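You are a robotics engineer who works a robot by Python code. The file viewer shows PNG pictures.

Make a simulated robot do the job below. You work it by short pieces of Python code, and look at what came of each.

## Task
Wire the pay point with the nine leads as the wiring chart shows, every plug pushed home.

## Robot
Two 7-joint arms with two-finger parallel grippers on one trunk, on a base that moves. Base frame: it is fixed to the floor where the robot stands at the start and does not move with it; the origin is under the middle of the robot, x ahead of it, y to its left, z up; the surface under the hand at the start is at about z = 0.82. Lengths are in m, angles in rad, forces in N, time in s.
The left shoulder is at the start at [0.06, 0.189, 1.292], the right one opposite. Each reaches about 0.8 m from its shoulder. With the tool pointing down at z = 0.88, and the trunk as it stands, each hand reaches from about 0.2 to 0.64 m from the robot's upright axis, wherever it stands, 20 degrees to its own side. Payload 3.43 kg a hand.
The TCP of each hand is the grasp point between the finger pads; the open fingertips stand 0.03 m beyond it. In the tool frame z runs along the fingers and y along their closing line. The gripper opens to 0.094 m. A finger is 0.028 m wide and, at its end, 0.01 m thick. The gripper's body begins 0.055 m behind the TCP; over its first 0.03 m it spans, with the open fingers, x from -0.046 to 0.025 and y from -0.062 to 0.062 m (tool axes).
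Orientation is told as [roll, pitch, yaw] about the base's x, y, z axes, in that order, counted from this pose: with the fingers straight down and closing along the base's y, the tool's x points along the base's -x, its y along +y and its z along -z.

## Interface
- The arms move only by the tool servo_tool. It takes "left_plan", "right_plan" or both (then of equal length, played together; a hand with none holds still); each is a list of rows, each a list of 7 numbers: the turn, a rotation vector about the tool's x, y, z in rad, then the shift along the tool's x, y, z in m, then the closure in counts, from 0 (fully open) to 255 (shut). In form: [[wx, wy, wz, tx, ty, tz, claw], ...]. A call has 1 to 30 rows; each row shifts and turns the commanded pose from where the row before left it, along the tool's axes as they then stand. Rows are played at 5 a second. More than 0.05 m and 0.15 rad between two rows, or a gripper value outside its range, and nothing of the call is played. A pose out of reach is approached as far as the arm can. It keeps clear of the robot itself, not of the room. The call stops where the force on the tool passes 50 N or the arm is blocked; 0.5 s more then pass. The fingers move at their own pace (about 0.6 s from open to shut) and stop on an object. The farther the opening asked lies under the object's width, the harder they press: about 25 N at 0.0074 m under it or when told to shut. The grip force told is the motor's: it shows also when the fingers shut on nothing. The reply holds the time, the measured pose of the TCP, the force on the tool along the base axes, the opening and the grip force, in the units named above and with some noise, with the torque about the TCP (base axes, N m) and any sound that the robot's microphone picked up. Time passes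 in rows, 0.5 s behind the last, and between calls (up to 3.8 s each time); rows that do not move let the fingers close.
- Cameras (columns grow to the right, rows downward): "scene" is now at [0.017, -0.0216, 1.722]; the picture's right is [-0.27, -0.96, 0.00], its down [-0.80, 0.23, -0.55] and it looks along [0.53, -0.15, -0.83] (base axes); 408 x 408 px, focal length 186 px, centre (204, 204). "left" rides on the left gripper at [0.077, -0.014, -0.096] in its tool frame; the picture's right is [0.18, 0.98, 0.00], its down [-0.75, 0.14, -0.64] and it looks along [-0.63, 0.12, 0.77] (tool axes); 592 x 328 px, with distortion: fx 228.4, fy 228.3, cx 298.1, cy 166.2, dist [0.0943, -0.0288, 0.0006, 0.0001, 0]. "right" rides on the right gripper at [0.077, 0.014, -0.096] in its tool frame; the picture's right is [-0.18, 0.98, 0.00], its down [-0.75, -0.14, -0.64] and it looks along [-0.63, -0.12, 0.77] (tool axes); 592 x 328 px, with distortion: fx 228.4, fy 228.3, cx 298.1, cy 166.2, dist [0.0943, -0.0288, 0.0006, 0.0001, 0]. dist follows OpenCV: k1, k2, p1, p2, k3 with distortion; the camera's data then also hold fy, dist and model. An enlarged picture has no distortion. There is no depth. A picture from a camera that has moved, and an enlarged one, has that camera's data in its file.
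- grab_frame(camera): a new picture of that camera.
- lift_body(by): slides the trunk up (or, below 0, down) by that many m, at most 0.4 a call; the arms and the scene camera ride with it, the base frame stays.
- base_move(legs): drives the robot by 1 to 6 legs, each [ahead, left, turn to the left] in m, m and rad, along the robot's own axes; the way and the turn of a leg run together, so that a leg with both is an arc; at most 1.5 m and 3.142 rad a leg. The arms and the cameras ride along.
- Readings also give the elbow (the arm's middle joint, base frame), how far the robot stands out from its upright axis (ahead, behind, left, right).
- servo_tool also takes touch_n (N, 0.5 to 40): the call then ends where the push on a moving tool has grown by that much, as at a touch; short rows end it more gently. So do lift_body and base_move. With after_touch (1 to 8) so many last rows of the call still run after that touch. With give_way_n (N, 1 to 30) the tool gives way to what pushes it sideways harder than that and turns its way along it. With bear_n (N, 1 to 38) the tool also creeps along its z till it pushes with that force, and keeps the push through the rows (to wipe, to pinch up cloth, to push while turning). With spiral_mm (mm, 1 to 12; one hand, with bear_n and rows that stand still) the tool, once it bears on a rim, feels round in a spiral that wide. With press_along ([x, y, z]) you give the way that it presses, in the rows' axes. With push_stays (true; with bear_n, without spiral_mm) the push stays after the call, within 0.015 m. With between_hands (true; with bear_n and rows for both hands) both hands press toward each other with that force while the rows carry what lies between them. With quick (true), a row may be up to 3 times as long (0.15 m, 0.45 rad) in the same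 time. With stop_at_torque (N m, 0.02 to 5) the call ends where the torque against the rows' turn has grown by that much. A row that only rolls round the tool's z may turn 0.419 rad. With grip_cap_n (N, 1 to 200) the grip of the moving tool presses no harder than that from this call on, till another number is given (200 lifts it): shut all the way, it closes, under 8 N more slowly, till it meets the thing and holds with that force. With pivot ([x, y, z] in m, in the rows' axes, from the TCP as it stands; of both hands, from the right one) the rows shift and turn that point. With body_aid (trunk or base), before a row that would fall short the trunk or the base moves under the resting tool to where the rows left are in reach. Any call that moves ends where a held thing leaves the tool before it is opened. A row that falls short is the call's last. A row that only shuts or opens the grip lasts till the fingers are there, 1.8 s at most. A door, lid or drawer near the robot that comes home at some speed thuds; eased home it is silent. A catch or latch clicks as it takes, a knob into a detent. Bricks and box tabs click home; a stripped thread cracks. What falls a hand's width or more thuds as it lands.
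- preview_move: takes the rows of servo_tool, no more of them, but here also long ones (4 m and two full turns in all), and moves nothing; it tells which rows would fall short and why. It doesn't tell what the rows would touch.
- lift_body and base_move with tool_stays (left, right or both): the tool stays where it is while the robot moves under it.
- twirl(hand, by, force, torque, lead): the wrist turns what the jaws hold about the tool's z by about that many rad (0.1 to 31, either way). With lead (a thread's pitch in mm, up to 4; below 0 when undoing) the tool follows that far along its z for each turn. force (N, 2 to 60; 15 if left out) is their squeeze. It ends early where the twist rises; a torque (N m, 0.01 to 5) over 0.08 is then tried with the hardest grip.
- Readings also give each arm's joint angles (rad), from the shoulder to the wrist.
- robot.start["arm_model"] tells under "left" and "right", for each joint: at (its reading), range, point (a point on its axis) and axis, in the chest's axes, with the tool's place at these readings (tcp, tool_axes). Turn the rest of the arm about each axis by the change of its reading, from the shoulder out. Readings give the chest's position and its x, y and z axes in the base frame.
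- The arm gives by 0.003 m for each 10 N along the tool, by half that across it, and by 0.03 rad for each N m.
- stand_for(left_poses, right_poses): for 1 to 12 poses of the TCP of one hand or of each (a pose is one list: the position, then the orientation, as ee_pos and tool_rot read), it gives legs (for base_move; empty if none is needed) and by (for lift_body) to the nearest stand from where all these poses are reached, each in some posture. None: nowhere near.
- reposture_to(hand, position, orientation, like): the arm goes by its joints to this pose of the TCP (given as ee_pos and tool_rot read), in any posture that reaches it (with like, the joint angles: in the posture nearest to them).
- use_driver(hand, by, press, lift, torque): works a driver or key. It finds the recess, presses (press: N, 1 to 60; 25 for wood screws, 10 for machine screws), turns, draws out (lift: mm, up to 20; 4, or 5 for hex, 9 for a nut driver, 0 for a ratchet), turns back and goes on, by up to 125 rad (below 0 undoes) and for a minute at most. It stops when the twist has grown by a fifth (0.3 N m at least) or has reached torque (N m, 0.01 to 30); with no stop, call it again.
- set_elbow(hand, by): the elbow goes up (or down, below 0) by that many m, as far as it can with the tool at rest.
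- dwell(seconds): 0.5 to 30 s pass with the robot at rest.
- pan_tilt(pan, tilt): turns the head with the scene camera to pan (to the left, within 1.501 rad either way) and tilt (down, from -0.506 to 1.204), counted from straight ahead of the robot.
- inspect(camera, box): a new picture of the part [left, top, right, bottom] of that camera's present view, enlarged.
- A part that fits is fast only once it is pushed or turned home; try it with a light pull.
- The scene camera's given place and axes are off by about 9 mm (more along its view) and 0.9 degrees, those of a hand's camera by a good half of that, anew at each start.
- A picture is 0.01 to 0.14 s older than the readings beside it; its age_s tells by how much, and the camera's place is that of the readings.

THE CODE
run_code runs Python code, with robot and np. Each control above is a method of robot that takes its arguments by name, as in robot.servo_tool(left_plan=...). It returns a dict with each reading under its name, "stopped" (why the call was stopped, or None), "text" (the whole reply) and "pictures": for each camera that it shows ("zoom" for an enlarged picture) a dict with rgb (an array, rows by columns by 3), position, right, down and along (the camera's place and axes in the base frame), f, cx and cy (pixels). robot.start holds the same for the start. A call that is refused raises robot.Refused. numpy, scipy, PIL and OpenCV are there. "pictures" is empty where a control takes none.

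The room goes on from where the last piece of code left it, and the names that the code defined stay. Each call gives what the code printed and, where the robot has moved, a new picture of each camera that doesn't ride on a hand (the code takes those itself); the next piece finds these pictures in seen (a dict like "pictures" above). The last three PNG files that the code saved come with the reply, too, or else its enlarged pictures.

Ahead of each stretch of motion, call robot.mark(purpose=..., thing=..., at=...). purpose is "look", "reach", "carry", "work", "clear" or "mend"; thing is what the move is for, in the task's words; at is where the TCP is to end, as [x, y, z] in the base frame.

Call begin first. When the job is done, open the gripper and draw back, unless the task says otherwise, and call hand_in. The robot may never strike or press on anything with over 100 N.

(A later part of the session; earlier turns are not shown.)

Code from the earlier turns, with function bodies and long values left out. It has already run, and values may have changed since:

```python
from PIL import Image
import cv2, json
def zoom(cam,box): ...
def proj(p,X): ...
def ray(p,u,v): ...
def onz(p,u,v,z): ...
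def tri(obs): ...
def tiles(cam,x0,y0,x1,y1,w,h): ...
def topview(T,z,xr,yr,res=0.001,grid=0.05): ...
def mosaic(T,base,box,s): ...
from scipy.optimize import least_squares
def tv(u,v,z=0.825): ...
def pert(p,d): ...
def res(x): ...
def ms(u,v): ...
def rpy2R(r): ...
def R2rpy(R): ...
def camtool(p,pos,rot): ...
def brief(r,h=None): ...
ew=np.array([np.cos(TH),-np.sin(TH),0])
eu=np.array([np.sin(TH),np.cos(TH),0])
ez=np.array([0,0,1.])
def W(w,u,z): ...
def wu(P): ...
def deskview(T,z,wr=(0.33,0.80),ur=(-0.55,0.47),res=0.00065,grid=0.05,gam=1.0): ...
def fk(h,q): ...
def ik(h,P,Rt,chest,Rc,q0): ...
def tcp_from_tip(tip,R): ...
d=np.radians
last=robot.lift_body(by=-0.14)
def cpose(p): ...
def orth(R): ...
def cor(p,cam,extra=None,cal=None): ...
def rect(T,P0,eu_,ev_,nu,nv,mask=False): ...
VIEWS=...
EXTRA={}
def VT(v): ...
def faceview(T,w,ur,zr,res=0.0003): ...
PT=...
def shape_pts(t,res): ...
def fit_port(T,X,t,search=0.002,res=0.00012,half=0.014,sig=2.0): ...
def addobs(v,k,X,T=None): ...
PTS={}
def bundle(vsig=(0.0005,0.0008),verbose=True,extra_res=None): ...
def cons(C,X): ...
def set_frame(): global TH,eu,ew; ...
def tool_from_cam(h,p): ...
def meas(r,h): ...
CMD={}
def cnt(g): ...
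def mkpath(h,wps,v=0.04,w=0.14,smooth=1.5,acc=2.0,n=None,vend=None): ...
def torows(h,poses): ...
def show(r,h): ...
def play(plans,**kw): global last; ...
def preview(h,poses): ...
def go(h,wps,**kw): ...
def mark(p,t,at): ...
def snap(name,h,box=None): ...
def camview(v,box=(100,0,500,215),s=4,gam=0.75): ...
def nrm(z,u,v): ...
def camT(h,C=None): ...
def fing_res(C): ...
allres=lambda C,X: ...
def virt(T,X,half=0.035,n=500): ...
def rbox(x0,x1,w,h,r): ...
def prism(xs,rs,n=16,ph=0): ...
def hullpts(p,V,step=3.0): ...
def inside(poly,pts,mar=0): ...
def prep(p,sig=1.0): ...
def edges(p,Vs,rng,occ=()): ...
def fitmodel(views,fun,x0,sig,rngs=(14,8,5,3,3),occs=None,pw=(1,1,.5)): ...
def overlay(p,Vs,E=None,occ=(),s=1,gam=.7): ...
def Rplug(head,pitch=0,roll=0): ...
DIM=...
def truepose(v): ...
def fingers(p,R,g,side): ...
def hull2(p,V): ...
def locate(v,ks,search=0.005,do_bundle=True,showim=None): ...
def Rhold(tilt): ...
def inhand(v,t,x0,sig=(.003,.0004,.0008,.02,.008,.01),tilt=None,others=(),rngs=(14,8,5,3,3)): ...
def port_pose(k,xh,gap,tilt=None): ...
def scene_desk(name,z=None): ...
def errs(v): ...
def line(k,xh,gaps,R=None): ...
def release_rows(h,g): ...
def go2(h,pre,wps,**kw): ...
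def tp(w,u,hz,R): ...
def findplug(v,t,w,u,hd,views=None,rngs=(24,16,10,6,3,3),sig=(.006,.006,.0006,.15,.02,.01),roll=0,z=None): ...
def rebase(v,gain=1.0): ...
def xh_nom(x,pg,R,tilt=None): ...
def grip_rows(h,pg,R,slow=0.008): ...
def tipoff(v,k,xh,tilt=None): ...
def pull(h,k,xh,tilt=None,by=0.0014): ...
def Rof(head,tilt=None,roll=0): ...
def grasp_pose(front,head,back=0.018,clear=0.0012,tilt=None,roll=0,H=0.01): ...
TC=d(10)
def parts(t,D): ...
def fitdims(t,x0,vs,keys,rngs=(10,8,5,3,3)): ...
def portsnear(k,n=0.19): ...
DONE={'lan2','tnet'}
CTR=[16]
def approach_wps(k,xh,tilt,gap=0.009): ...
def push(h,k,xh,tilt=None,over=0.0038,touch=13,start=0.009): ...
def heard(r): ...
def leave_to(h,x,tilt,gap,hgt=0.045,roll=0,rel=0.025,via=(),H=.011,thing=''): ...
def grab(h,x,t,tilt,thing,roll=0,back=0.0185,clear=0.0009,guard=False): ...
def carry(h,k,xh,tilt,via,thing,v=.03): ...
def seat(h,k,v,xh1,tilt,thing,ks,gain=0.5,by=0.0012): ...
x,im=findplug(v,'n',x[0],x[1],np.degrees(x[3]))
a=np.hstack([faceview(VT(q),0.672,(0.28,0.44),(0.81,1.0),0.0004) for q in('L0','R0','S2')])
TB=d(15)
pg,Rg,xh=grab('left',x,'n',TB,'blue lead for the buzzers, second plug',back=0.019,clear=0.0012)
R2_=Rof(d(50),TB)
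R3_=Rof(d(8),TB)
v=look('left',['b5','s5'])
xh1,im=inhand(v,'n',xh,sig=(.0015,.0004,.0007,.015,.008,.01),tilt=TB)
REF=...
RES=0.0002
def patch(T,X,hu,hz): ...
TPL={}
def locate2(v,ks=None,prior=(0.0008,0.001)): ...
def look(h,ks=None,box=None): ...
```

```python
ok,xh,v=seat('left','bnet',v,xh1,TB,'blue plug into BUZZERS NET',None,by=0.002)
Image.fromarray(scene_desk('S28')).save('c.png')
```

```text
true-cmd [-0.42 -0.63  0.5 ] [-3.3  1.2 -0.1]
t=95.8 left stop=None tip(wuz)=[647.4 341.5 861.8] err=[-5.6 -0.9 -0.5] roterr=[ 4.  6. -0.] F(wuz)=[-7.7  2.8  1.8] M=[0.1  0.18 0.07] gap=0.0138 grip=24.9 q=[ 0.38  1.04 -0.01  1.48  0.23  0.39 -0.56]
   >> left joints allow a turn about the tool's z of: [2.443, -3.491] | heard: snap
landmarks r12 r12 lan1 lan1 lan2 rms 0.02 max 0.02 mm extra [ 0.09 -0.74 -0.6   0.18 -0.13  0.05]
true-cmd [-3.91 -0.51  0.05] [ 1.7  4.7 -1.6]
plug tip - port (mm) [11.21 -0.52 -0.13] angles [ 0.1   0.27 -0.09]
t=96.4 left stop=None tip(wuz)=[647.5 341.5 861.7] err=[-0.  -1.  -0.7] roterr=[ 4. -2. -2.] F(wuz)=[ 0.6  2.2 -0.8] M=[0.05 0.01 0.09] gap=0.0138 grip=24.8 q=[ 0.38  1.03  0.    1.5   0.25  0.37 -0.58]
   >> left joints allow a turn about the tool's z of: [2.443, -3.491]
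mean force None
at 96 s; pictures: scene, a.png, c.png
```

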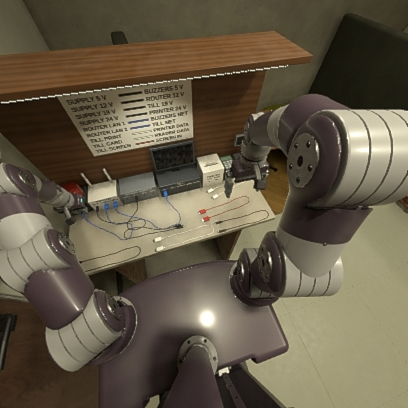

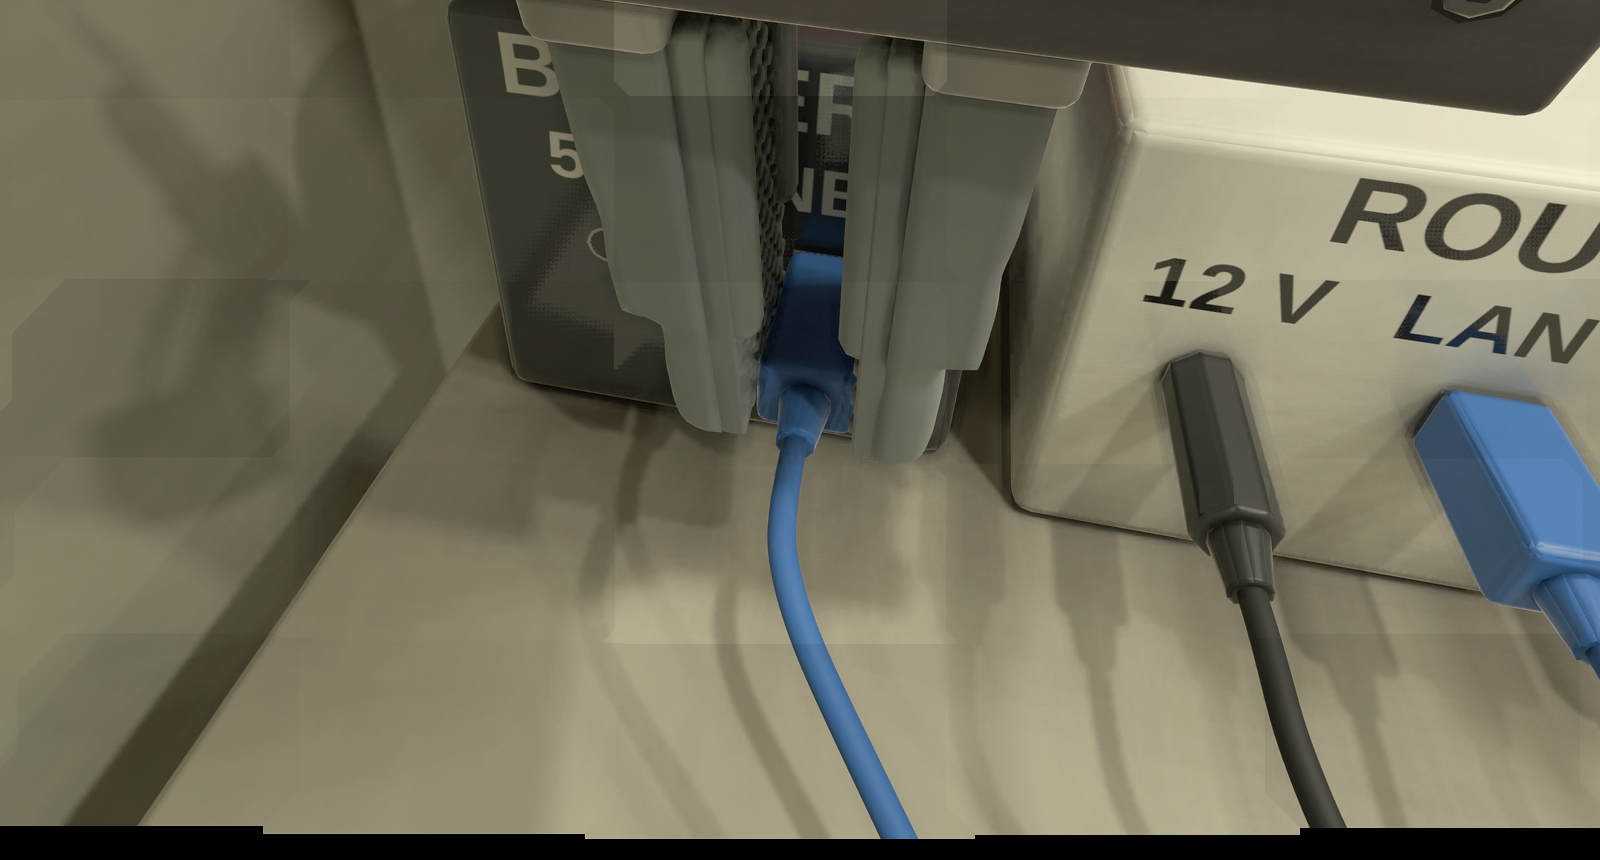

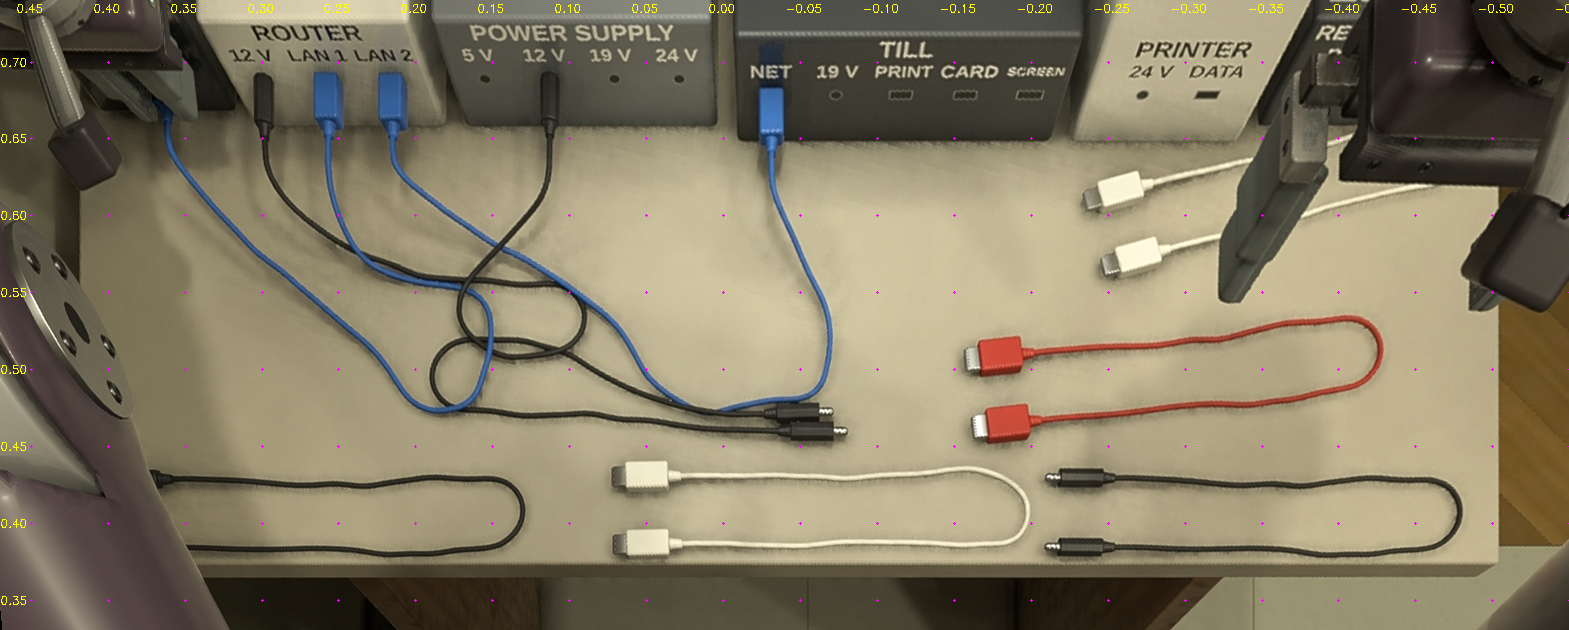

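```python
x,im=findplug('L26','c',.383,.393,90,views=['L2'],sig=(.006,.006,.0006,.15,.02,.2));Image.fromarray(im).save('c.png')
assert abs(x[0]-.383)<.006 and abs(x[1]-.393)<.008
pg,Rg=grasp_pose(W(*x[:3]),x[3],tilt=TC,H=.011);ph=pg-0.045*Rg[:,2]
p0,R0_=CMD['left'];Rv=Rof(d(25),TC)
ps=mkpath('left',[(p0+ez*0.03-ew*0.012,R0_,None,0.02),(tp(0.56,0.345,0.08,Rv),Rv,None),(ph+ez*0.012,Rg,cnt(.022)),(ph,Rg,cnt(.022),0.015)],smooth=2);r=preview('left',ps);print(r.keys())
q=np.array(last['left_joint angles']);ch=np.array(last['chest position']);Rc=np.array(last['chest axes']).T
for P,R_,g in ps+[(pg,Rg,0)]:
    q,e,er=ik('left',P,R_,ch,Rc,q);print(q.round(2),round(e,4))
```

```text
plug [382.8 392.4 827.1] [89.9 -0.1 -9.3] +- [0.04 0.4  0.57] [0.2 0.7 1.3] height over desk 5.4
preview: every row is in reach
dict_keys(['stopped', 'text', 'every row is in reach', 'pictures'])
[ 0.39  1.02 -0.    1.5   0.25  0.38 -0.58] 0.0
[ 0.39  0.98 -0.    1.54  0.24  0.39 -0.57] 0.0
[ 0.39  0.92  0.    1.6   0.21  0.38 -0.49] 0.0
[ 0.39  0.87  0.02  1.68  0.13  0.36 -0.31] 0.0
[ 0.4   0.82  0.03  1.75  0.04  0.34 -0.09] 0.0
[ 0.4   0.77  0.05  1.82 -0.04  0.32  0.11] 0.0
[ 0.41  0.73  0.08  1.88 -0.13  0.28  0.32] 0.0
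[ 0.43  0.69  0.12  1.93 -0.24  0.24  0.55] 0.0
[ 0.44  0.63  0.19  1.96 -0.37  0.21  0.8 ] 0.0
[ 0.46  0.56  0.3   1.96 -0.5   0.2   1.05] 0.0
[ 0.48  0.46  0.44  1.94 -0.61  0.19  1.27] 0.0
[ 0.51  0.38  0.57  1.92 -0.68  0.2   1.46] 0.0
[ 0.53  0.29  0.69  1.9  -0.73  0.21  1.62] 0.0
[ 0.56  0.23  0.79  1.87 -0.76  0.21  1.74] 0.0
[ 0.57  0.2   0.86  1.84 -0.79  0.21  1.8 ] 0.0
[ 0.57  0.2   0.88  1.82 -0.81  0.21  1.82] 0.0
[ 0.6   0.24  1.09  1.6  -0.92  0.19  1.91] 0.0
at 96 s; pictures: scene, c.png
```

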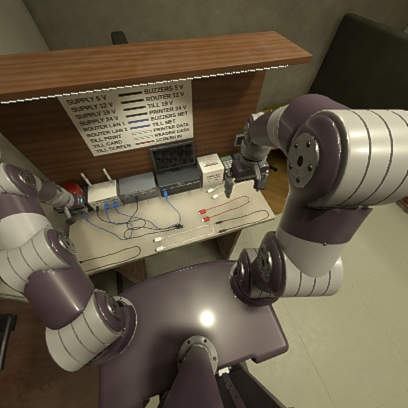

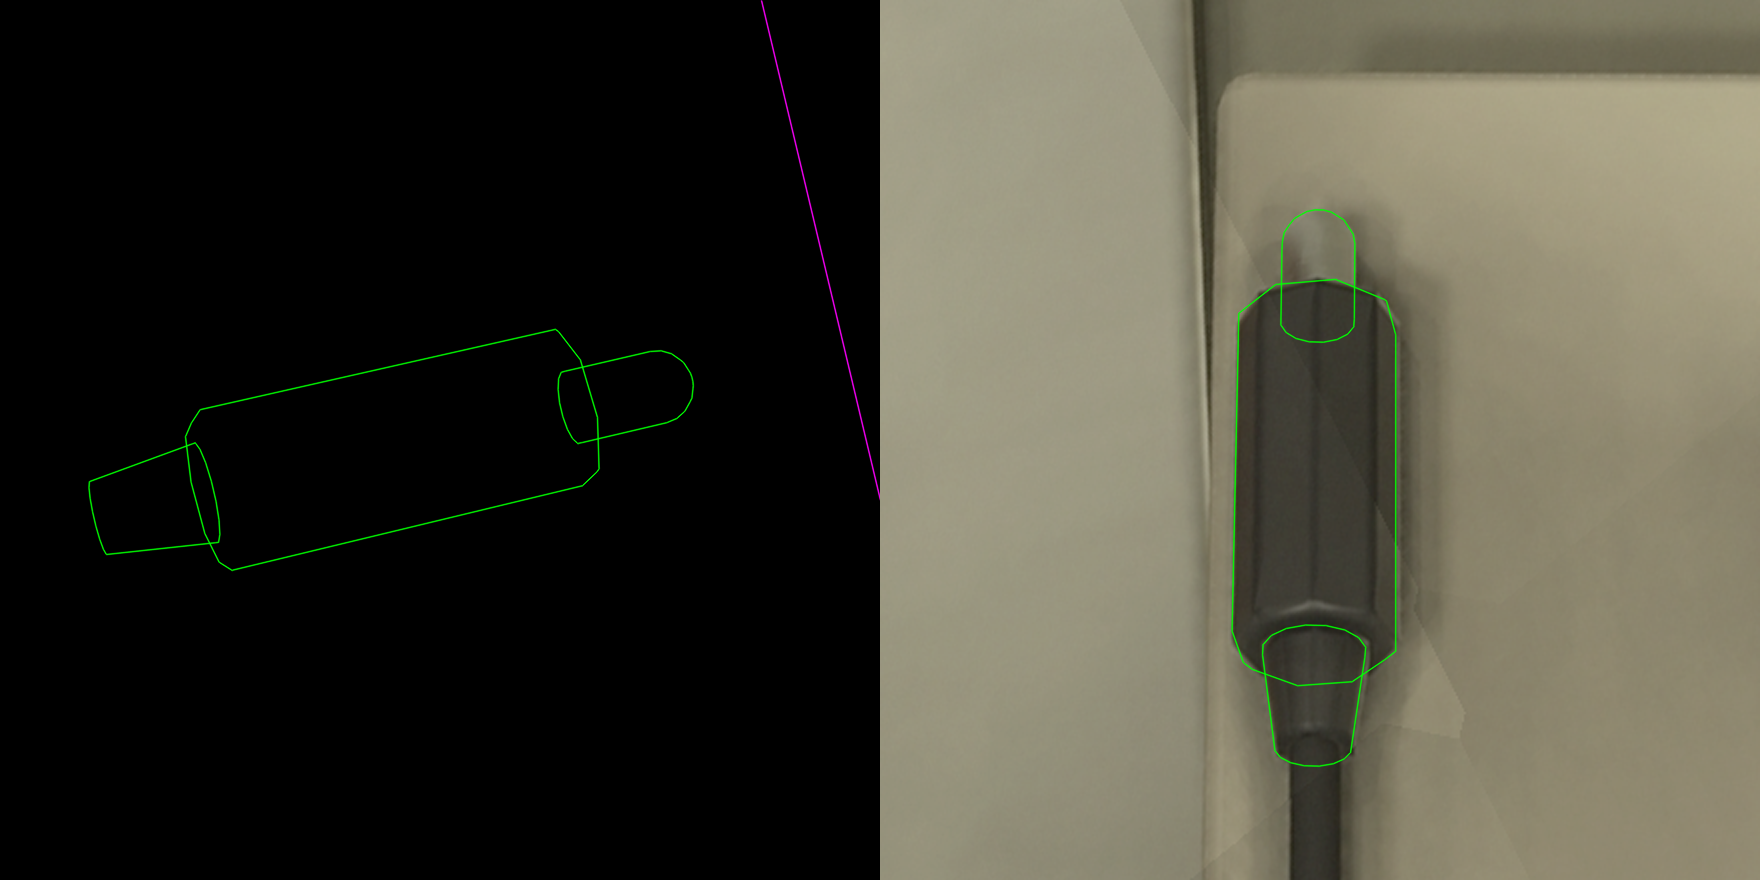

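```python
r=leave_to('left',x,TC,0.023,rel=0.023,via=[(tp(0.56,0.345,0.08,Rv),Rv,None)],thing='black lead for the 5 V line, plug at the edge')
v=look('left');Image.fromarray(camview(v,(0,0,592,215),2.7)).save('a.png')
x,im=findplug(v,'c',x[0],x[1],np.degrees(x[3]),sig=(.006,.006,.0006,.15,.02,.2));Image.fromarray(im).save('c.png')
```

```text
rows 17
t=100.4 left stop=None tip(wuz)=[383.3 366.9 867.6] err=[ 0.6  0.2 -1.8] roterr=[ 3. -2. -1.] F(wuz)=[ 0.1 -0.3  0.2] M=[-0.01 -0.02 -0.03] gap=0.0229 grip=0.0 q=[ 0.58  0.23  0.85  1.84 -0.9   0.19  1.9 ]
   >> left joints allow a turn about the tool's z of: [5.934, -1.571]
no landmarks
true-cmd [ 0.78  0.31 -0.19] [ 2.4 -0.9 -1.7]
plug [383.6 393.5 827. ] [90.   0.2 -3.7] +- [0.06 0.41 0.5 ] [0.2 0.7 1.4] height over desk 5.4
at 100 s; pictures: scene, a.png, c.png
```

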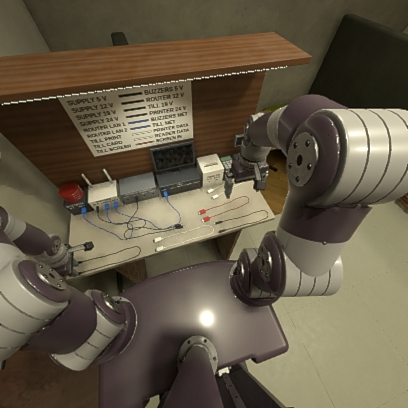

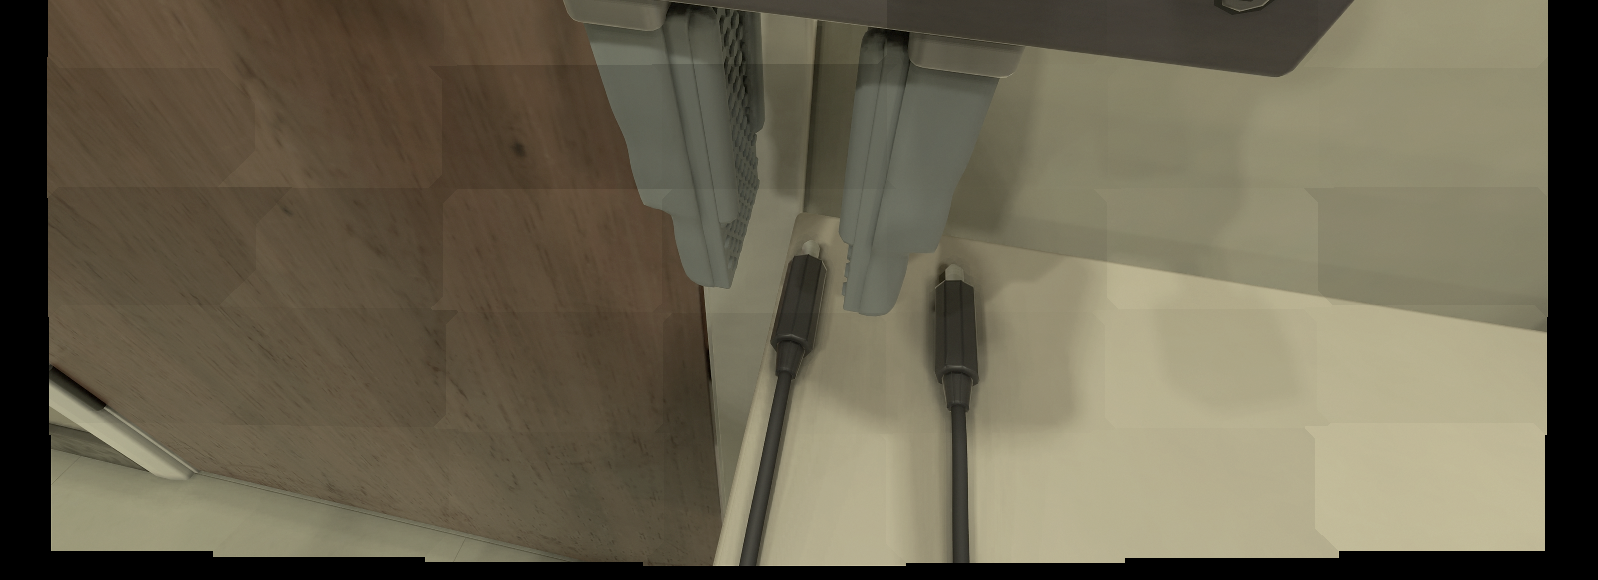

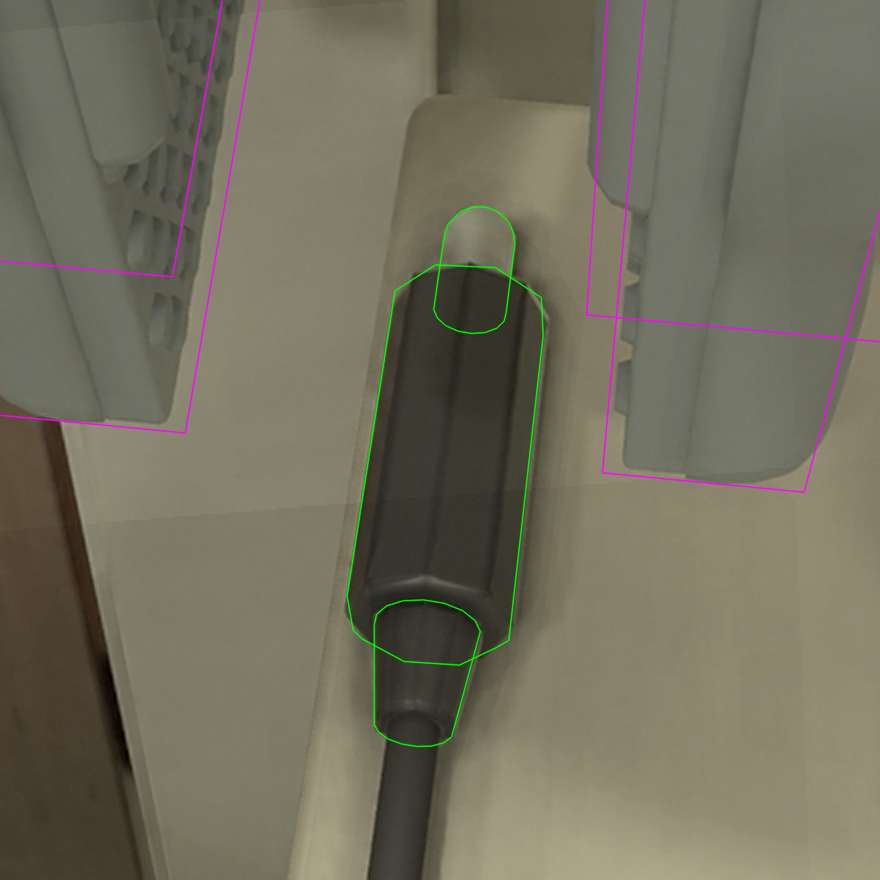

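```python
DIM['c'].update(n=10,ph=np.pi/2,W=.0107)
rebase(v,0.4);x[0]+=0.0004
pg,Rg,xh=grab('left',x,'c',TC,'black lead for the 5 V line, plug at the edge');print(xh)
R1_=Rof(d(75),TC);R2_=Rof(d(40),TC);R3_=Rof(d(6),TC)
r=carry('left','s5',xh,TC,[(pg+ez*0.03+ew*0.004,Rg,None,0.02),(tp(0.445,0.355,0.075,R1_),R1_,None),(tp(0.535,0.275,0.085,R2_),R2_,None),(tp(0.585,0.160,0.065,R3_),R3_,None)],'black lead to SUPPLY 5 V')
v=look('left')
xh1,im=inhand(v,'c',xh,sig=(.0015,.0004,.0007,.02,.008,.1),tilt=TC);Image.fromarray(im).save('b.png');Image.fromarray(camview(v,(0,0,592,215),2.7)).save('a.png');e=tipoff(v,'s5',xh1,TC)
Image.fromarray(scene_desk('S30')).save('c.png')
```

```text
true-cmd [ 0.78  0.31 -0.19] [ 2.4 -0.9 -1.7]
t=102.5 left stop=None tip(wuz)=[383.2 375.4 824.8] err=[-0.9  0.4 -0.2] roterr=[ 4.  0. -5.] F(wuz)=[0.3 0.1 0.3] M=[-0.03 -0.01  0.01] gap=0.0107 grip=24.8 q=[ 0.6   0.3   1.02  1.65 -1.1   0.17  2.08]
   >> left joints allow a turn about the tool's z of: [6.283, -1.571]
[0.0185     0.         0.00206246 0.         0.         0.        ]
t=106.6 left stop=None tip(wuz)=[621.6 145.9 860.9] err=[-0.2 -0.1  0.7] roterr=[ 4. -0.  2.] F(wuz)=[ 0.5  0.5 -0.3] M=[-0.02  0.01  0.02] gap=0.0107 grip=24.8 q=[-0.04  0.94  0.03  1.66 -0.05  0.34  0.12]
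   >> left joints allow a turn about the tool's z of: [3.142, -2.793]
landmarks b5 bnet bnet r12 r12 lan1 lan1 lan2 s12 s12 s19 s19 s24 s24 B5 S19 S24 rms 0.15 max 0.52 mm extra [-0.28  0.4  -1.2  -0.19 -0.56  0.51]
true-cmd [-0.06 -1.09  1.  ] [2.3 0.2 1.1]
inhand [17.63 -0.06  1.93 -5.71  0.96 26.67] +- [ 0.53  0.12  0.51 14.45  3.93 59.37] front [639.4 144.8 863.1]
plug tip - port (mm) [-9.93 -1.05  0.92] angles [ 1.66 -0.32  0.12]
at 107 s; pictures: scene, b.png, a.png, c.png
```

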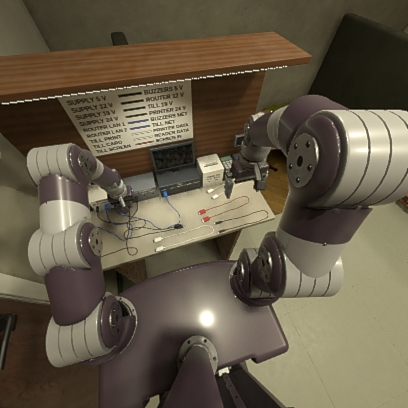

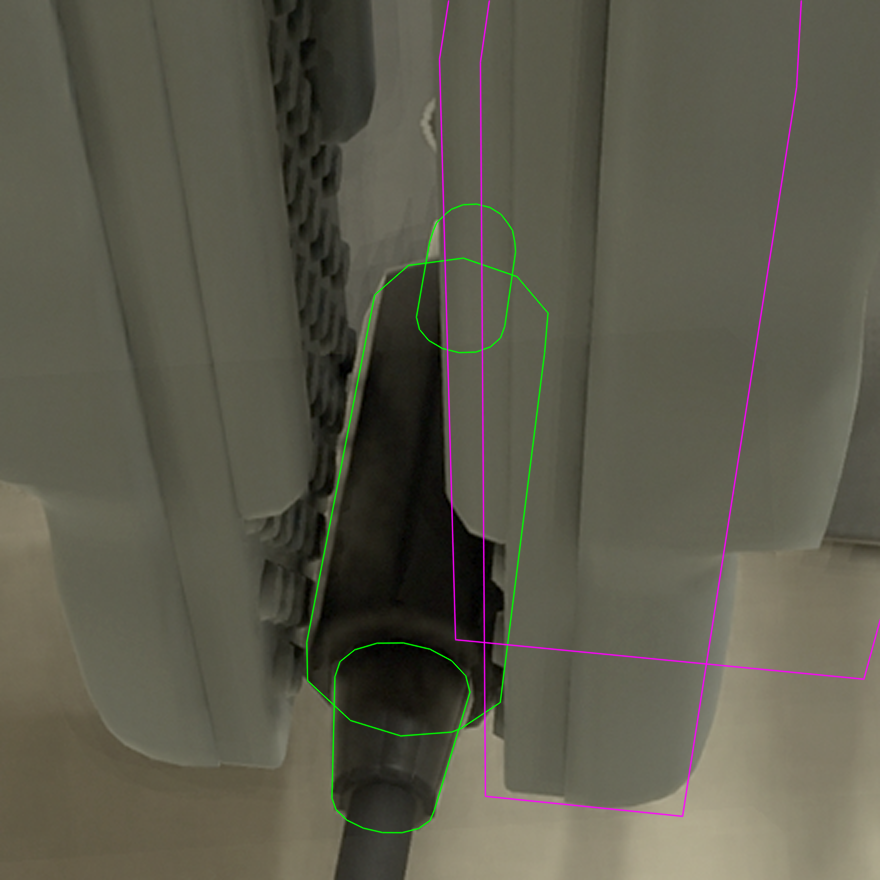

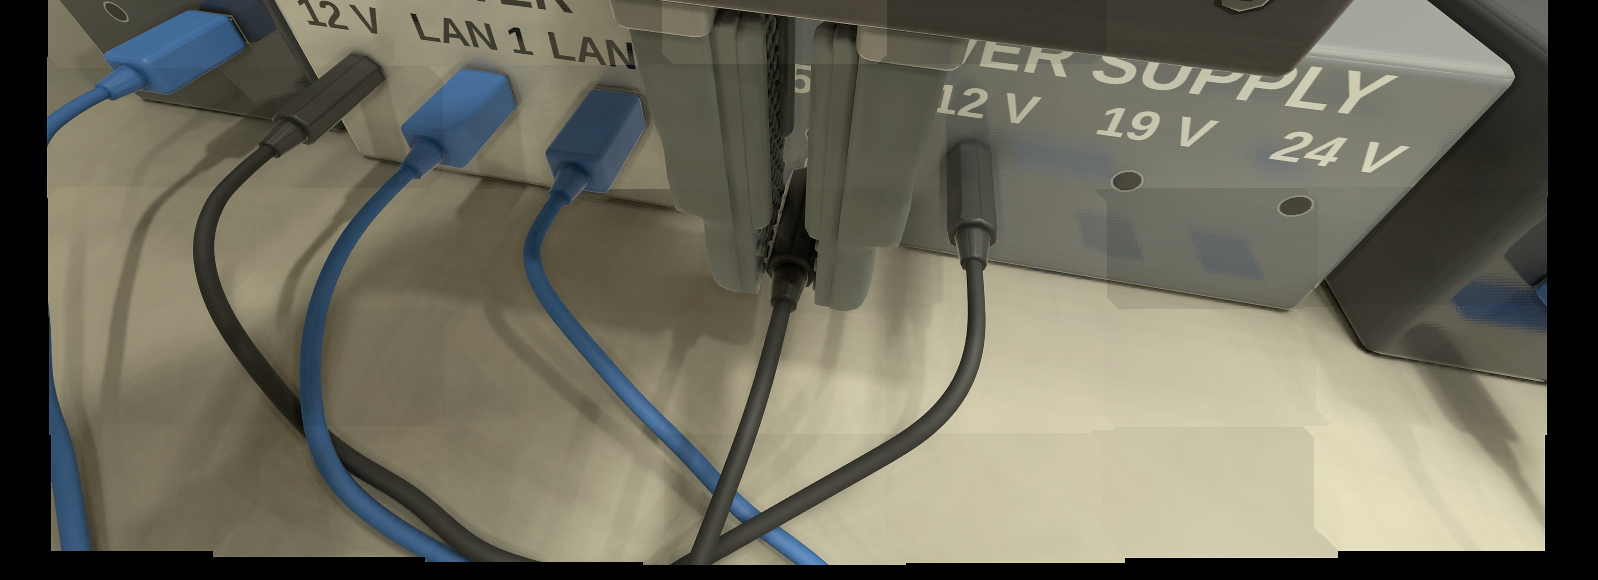

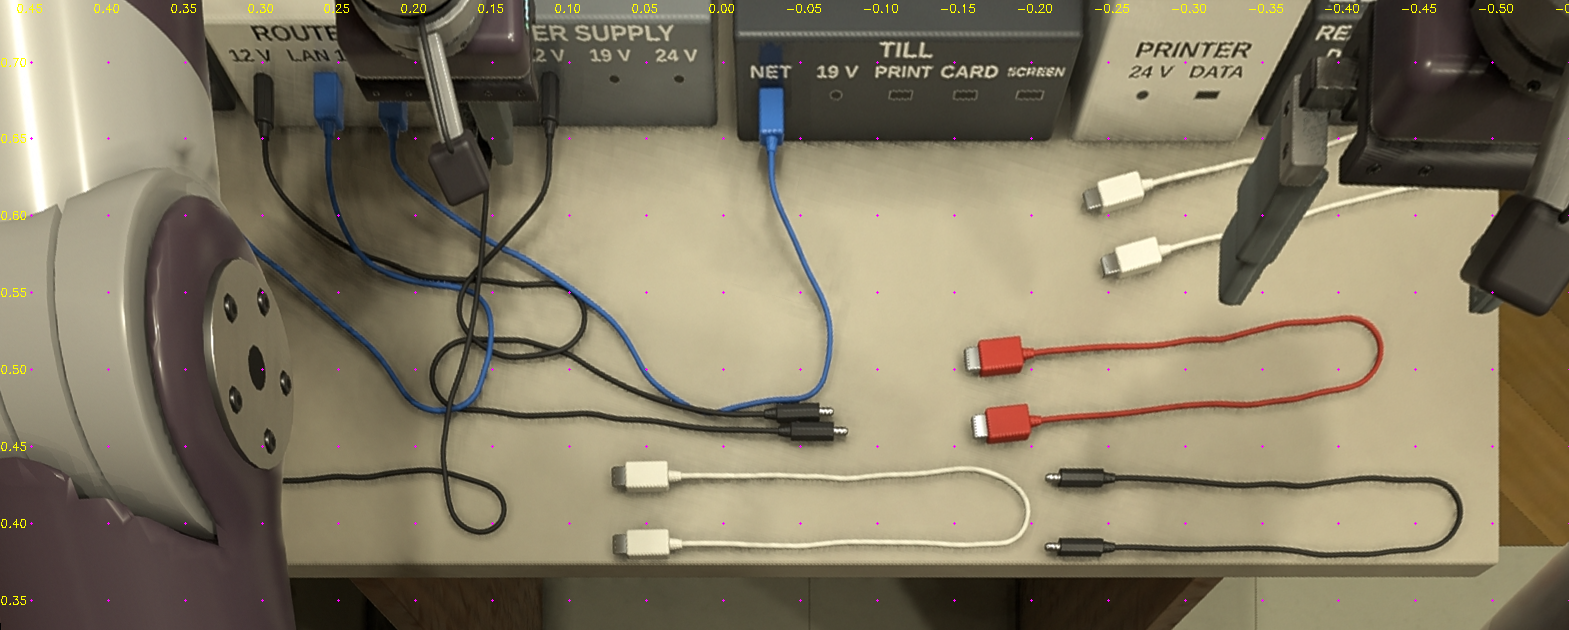

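```python
ok,xh,v=seat('left','s5',v,xh1,TC,'black plug into SUPPLY 5 V',None,gain=0.6,by=0.0018)
```

```text
true-cmd [-0.06 -1.09  1.  ] [2.3 0.2 1.1]
t=109.3 left stop=None tip(wuz)=[640.6 145.8 860.1] err=[-4.2 -0.2 -0.2] roterr=[ 5.  5. -3.] F(wuz)=[-9.6  0.7  3.5] M=[0.04 0.14 0.04] gap=0.0107 grip=25.2 q=[-0.04  1.01 -0.    1.55 -0.04  0.42  0.1 ]
   >> left joints allow a turn about the tool's z of: [2.967, -2.793] | heard: snap
landmarks bnet bnet r12 r12 lan1 lan1 lan2 lan2 s12 s12 s19 s19 s24 s24 S19 S24 rms 0.14 max 0.58 mm extra [-0.42  0.19 -1.64 -0.46  0.08  1.97]
true-cmd [-3.84 -0.23  0.67] [ 4.1  5.9 -1.8]
plug tip - port (mm) [ 9.25 -0.17  0.48] angles [ 0.23  0.34 -0.1 ]
t=110.0 left stop=None tip(wuz)=[640.7 145.9 859.9] err=[ 1.1 -0.1 -0.5] roterr=[ 1. -6. -2.] F(wuz)=[2.1 1.6 0.4] M=[ 0.05 -0.02  0.04] gap=0.0107 grip=24.9 q=[-0.04  0.99  0.01  1.57 -0.04  0.39  0.1 ]
   >> left joints allow a turn about the tool's z of: [3.142, -2.793]
mean force None
at 110 s; pictures: scene, a.png
```

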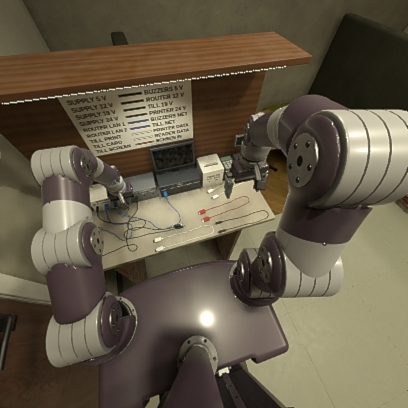

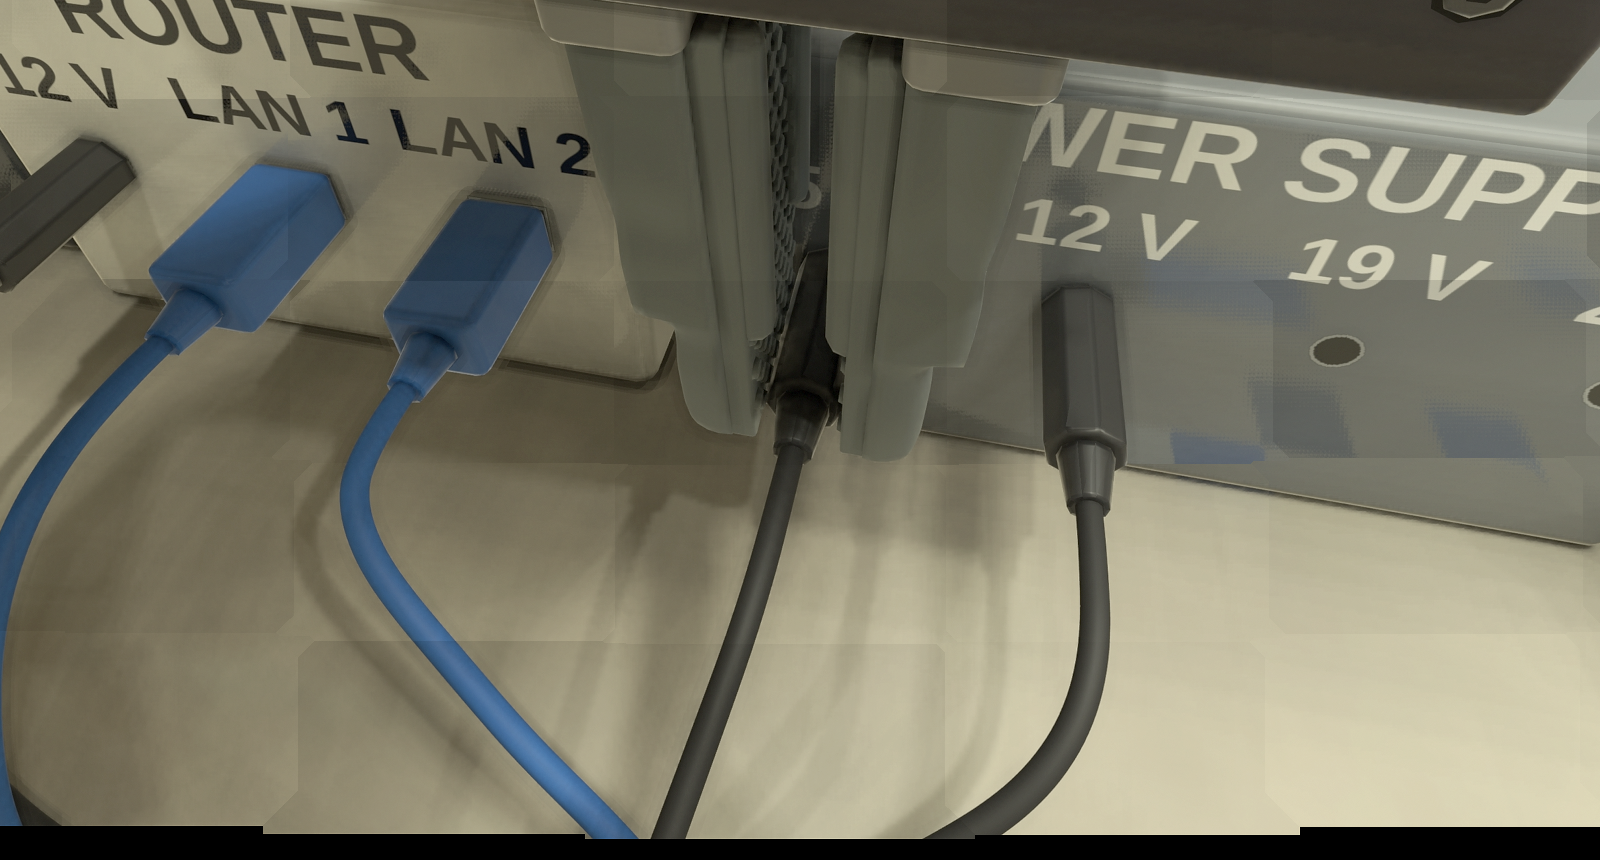

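```python
x,im=findplug('L29','c',.428,.393,90,sig=(.006,.006,.0006,.15,.02,.2))
assert abs(x[0]-.428)<.006 and abs(x[1]-.393)<.008
Rv=Rof(d(30),d(12))
r=leave_to('left',x,TB,0.023,rel=0.021,via=[(tp(0.555,0.23,0.09,Rv),Rv,None)],thing='black lead for the 5 V line, second plug')
v=look('left');Image.fromarray(camview(v,(0,0,592,215),2.7)).save('a.png')
x,im=findplug(v,'c',x[0],x[1],np.degrees(x[3]),sig=(.006,.006,.0006,.15,.02,.2));Image.fromarray(im).save('c.png')
Image.fromarray(scene_desk('S32')).save('b.png')
```

```text
plug [428.  393.  827.1] [90.  0.  0.] +- [6.  6.  0.6] [ 8.6  1.1 11.5] height over desk 5.5
rows 17
t=114.1 left stop=None tip(wuz)=[427.5 364.6 867.8] err=[-0.6  1.2 -1.9] roterr=[-1. -4.  1.] F(wuz)=[ 0.1  0.4 -0.2] M=[0.02 0.01 0.01] gap=0.0225 grip=0.1 q=[ 0.45  0.34  0.76  1.78 -1.02  0.28  2.15]
   >> left joints allow a turn about the tool's z of: [5.585, -1.396]
no landmarks
true-cmd [-0.3   1.   -1.29] [-0.9 -6.3  0.5]
plug [427.6 391.2 827.6] [ 90.2   0.9 -11.2] +- [0.06 0.42 0.44] [0.2 0.6 3.5] height over desk 5.9
at 114 s; pictures: scene, a.png, c.png, b.png
```

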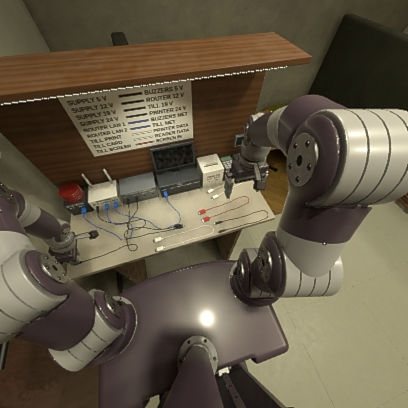

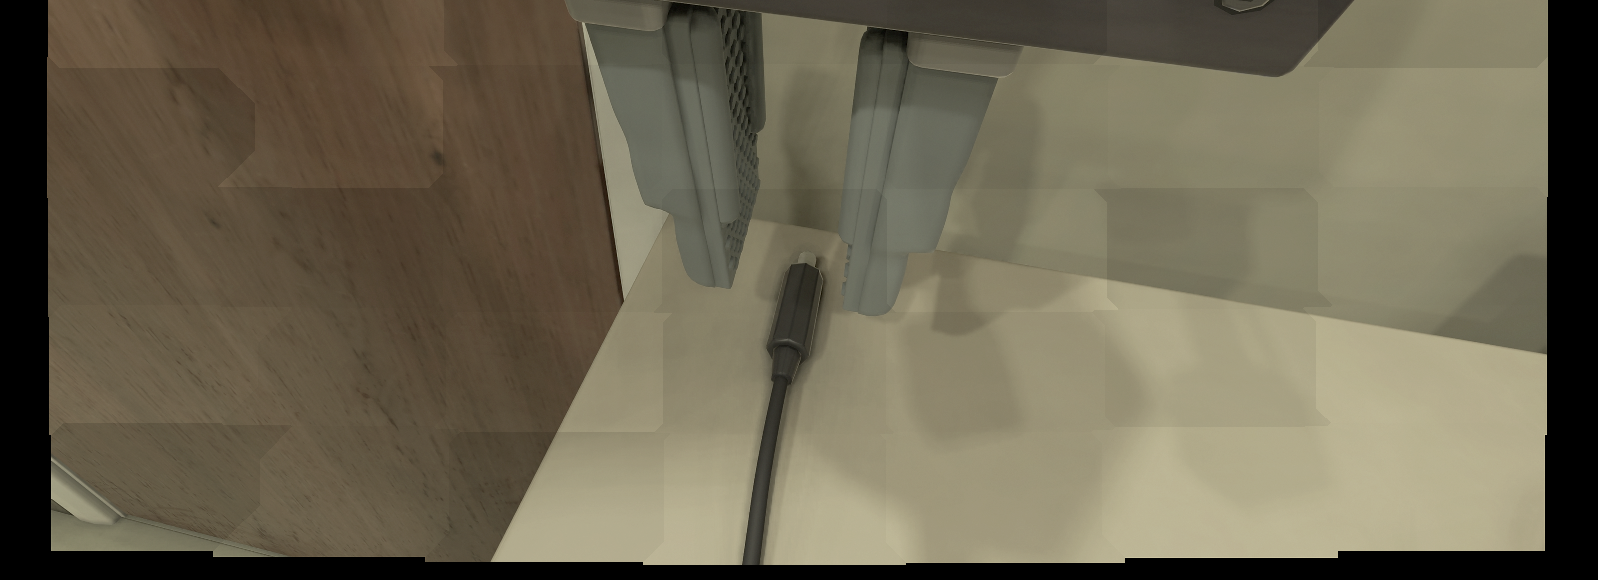

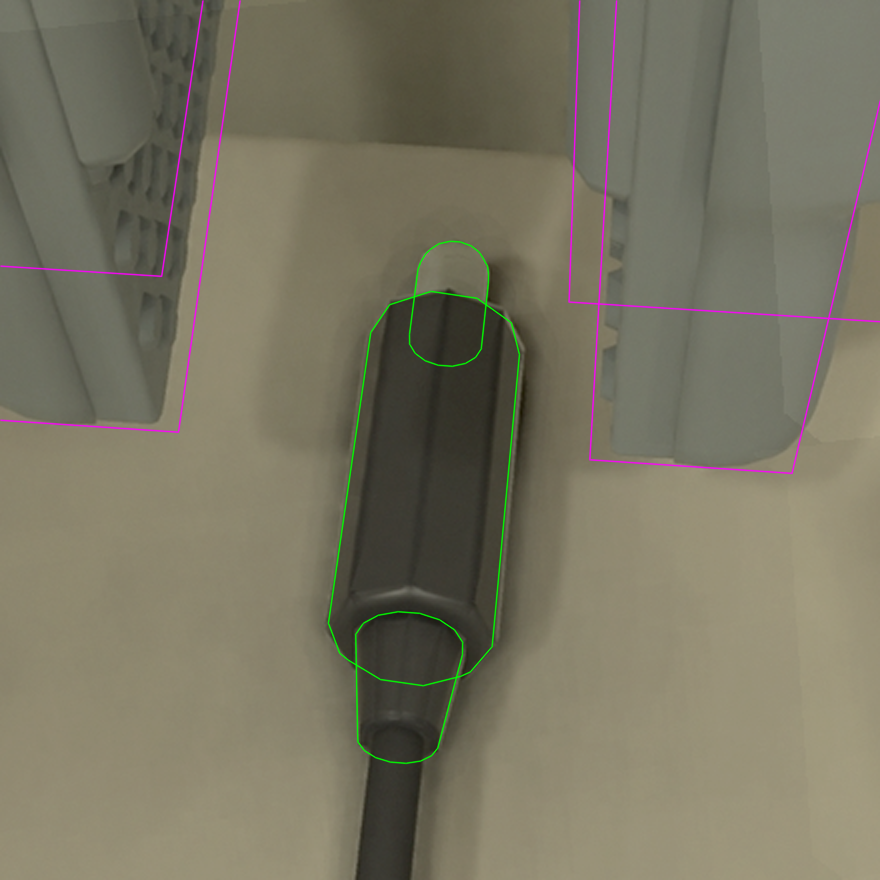

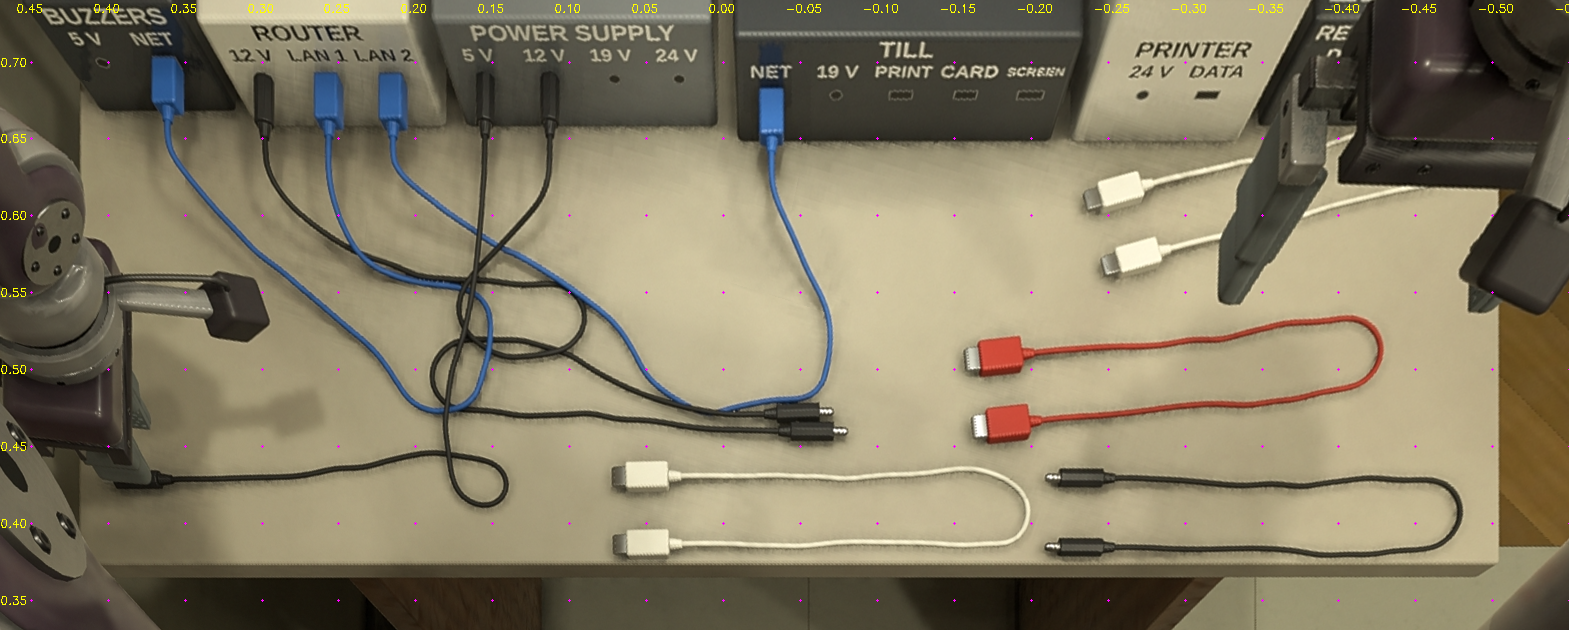

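```python
rebase(v,0.4)
pg,Rg,xh=grab('left',x,'c',TB,'black lead for the 5 V line, second plug',back=0.018,clear=0.0006);print(xh)
R1_=Rof(d(70),TB);R2_=Rof(d(35),TB);R3_=Rof(d(6),TB)
r=carry('left','b5',xh,TB,[(pg+ez*0.03+ew*0.003,Rg,None,0.02),(tp(0.475,0.355,0.085,R1_),R1_,None),(tp(0.55,0.368,0.085,R2_),R2_,None,0.025),(tp(0.598,0.382,0.058,R3_),R3_,None,0.022)],'black lead to BUZZERS 5 V')
v=look('left')
xh1,im=inhand(v,'c',xh,sig=(.0015,.0004,.0007,.02,.008,.1),tilt=TB);Image.fromarray(im).save('b.png');Image.fromarray(camview(v,(0,0,592,215),2.7)).save('a.png');e=tipoff(v,'b5',xh1,TB)
Image.fromarray(scene_desk('S33')).save('c.png')
```

```text
true-cmd [-0.3   1.   -1.29] [-0.9 -6.3  0.5]
t=116.1 left stop=None tip(wuz)=[428.1 375.1 824.9] err=[ 0.4  1.9 -0.9] roterr=[-1. -1. -3.] F(wuz)=[-0.4 -1.1 -0.7] M=[-0.02  0.01  0.02] gap=0.0104 grip=25.2 q=[ 0.47  0.44  0.87  1.63 -1.19  0.25  2.3 ]
   >> left joints allow a turn about the tool's z of: [5.934, -1.396]
[0.018      0.         0.00171918 0.         0.         0.        ]
t=120.1 left stop=None tip(wuz)=[633.2 381.9 859. ] err=[ 1.  -0.4 -1.5] roterr=[-1.  1. -4.] F(wuz)=[-0.2 -0.5 -0.2] M=[ 0.02  0.   -0.02] gap=0.0104 grip=25.0 q=[ 0.48  1.09 -0.09  1.52  0.29  0.4  -0.7 ]
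   >> left joints allow a turn about the tool's z of: [2.269, -3.665]
landmarks bnet bnet r12 r12 lan1 rms 0.02 max 0.05 mm extra [-0.25  0.31 -1.09  0.   -0.28 -0.3 ]
true-cmd [ 0.8  -0.74 -1.12] [-1.1  3.1 -4.5]
inhand [ 18.31   0.07   1.95  -1.91   4.94 -59.81] +- [ 0.62  0.13  0.49 12.8   4.45 61.12] front [651.2 381.6 861.3]
plug tip - port (mm) [-7.98 -0.82 -0.98] angles [-3.49  0.06  0.03]
at 120 s; pictures: scene, b.png, a.png, c.png
```

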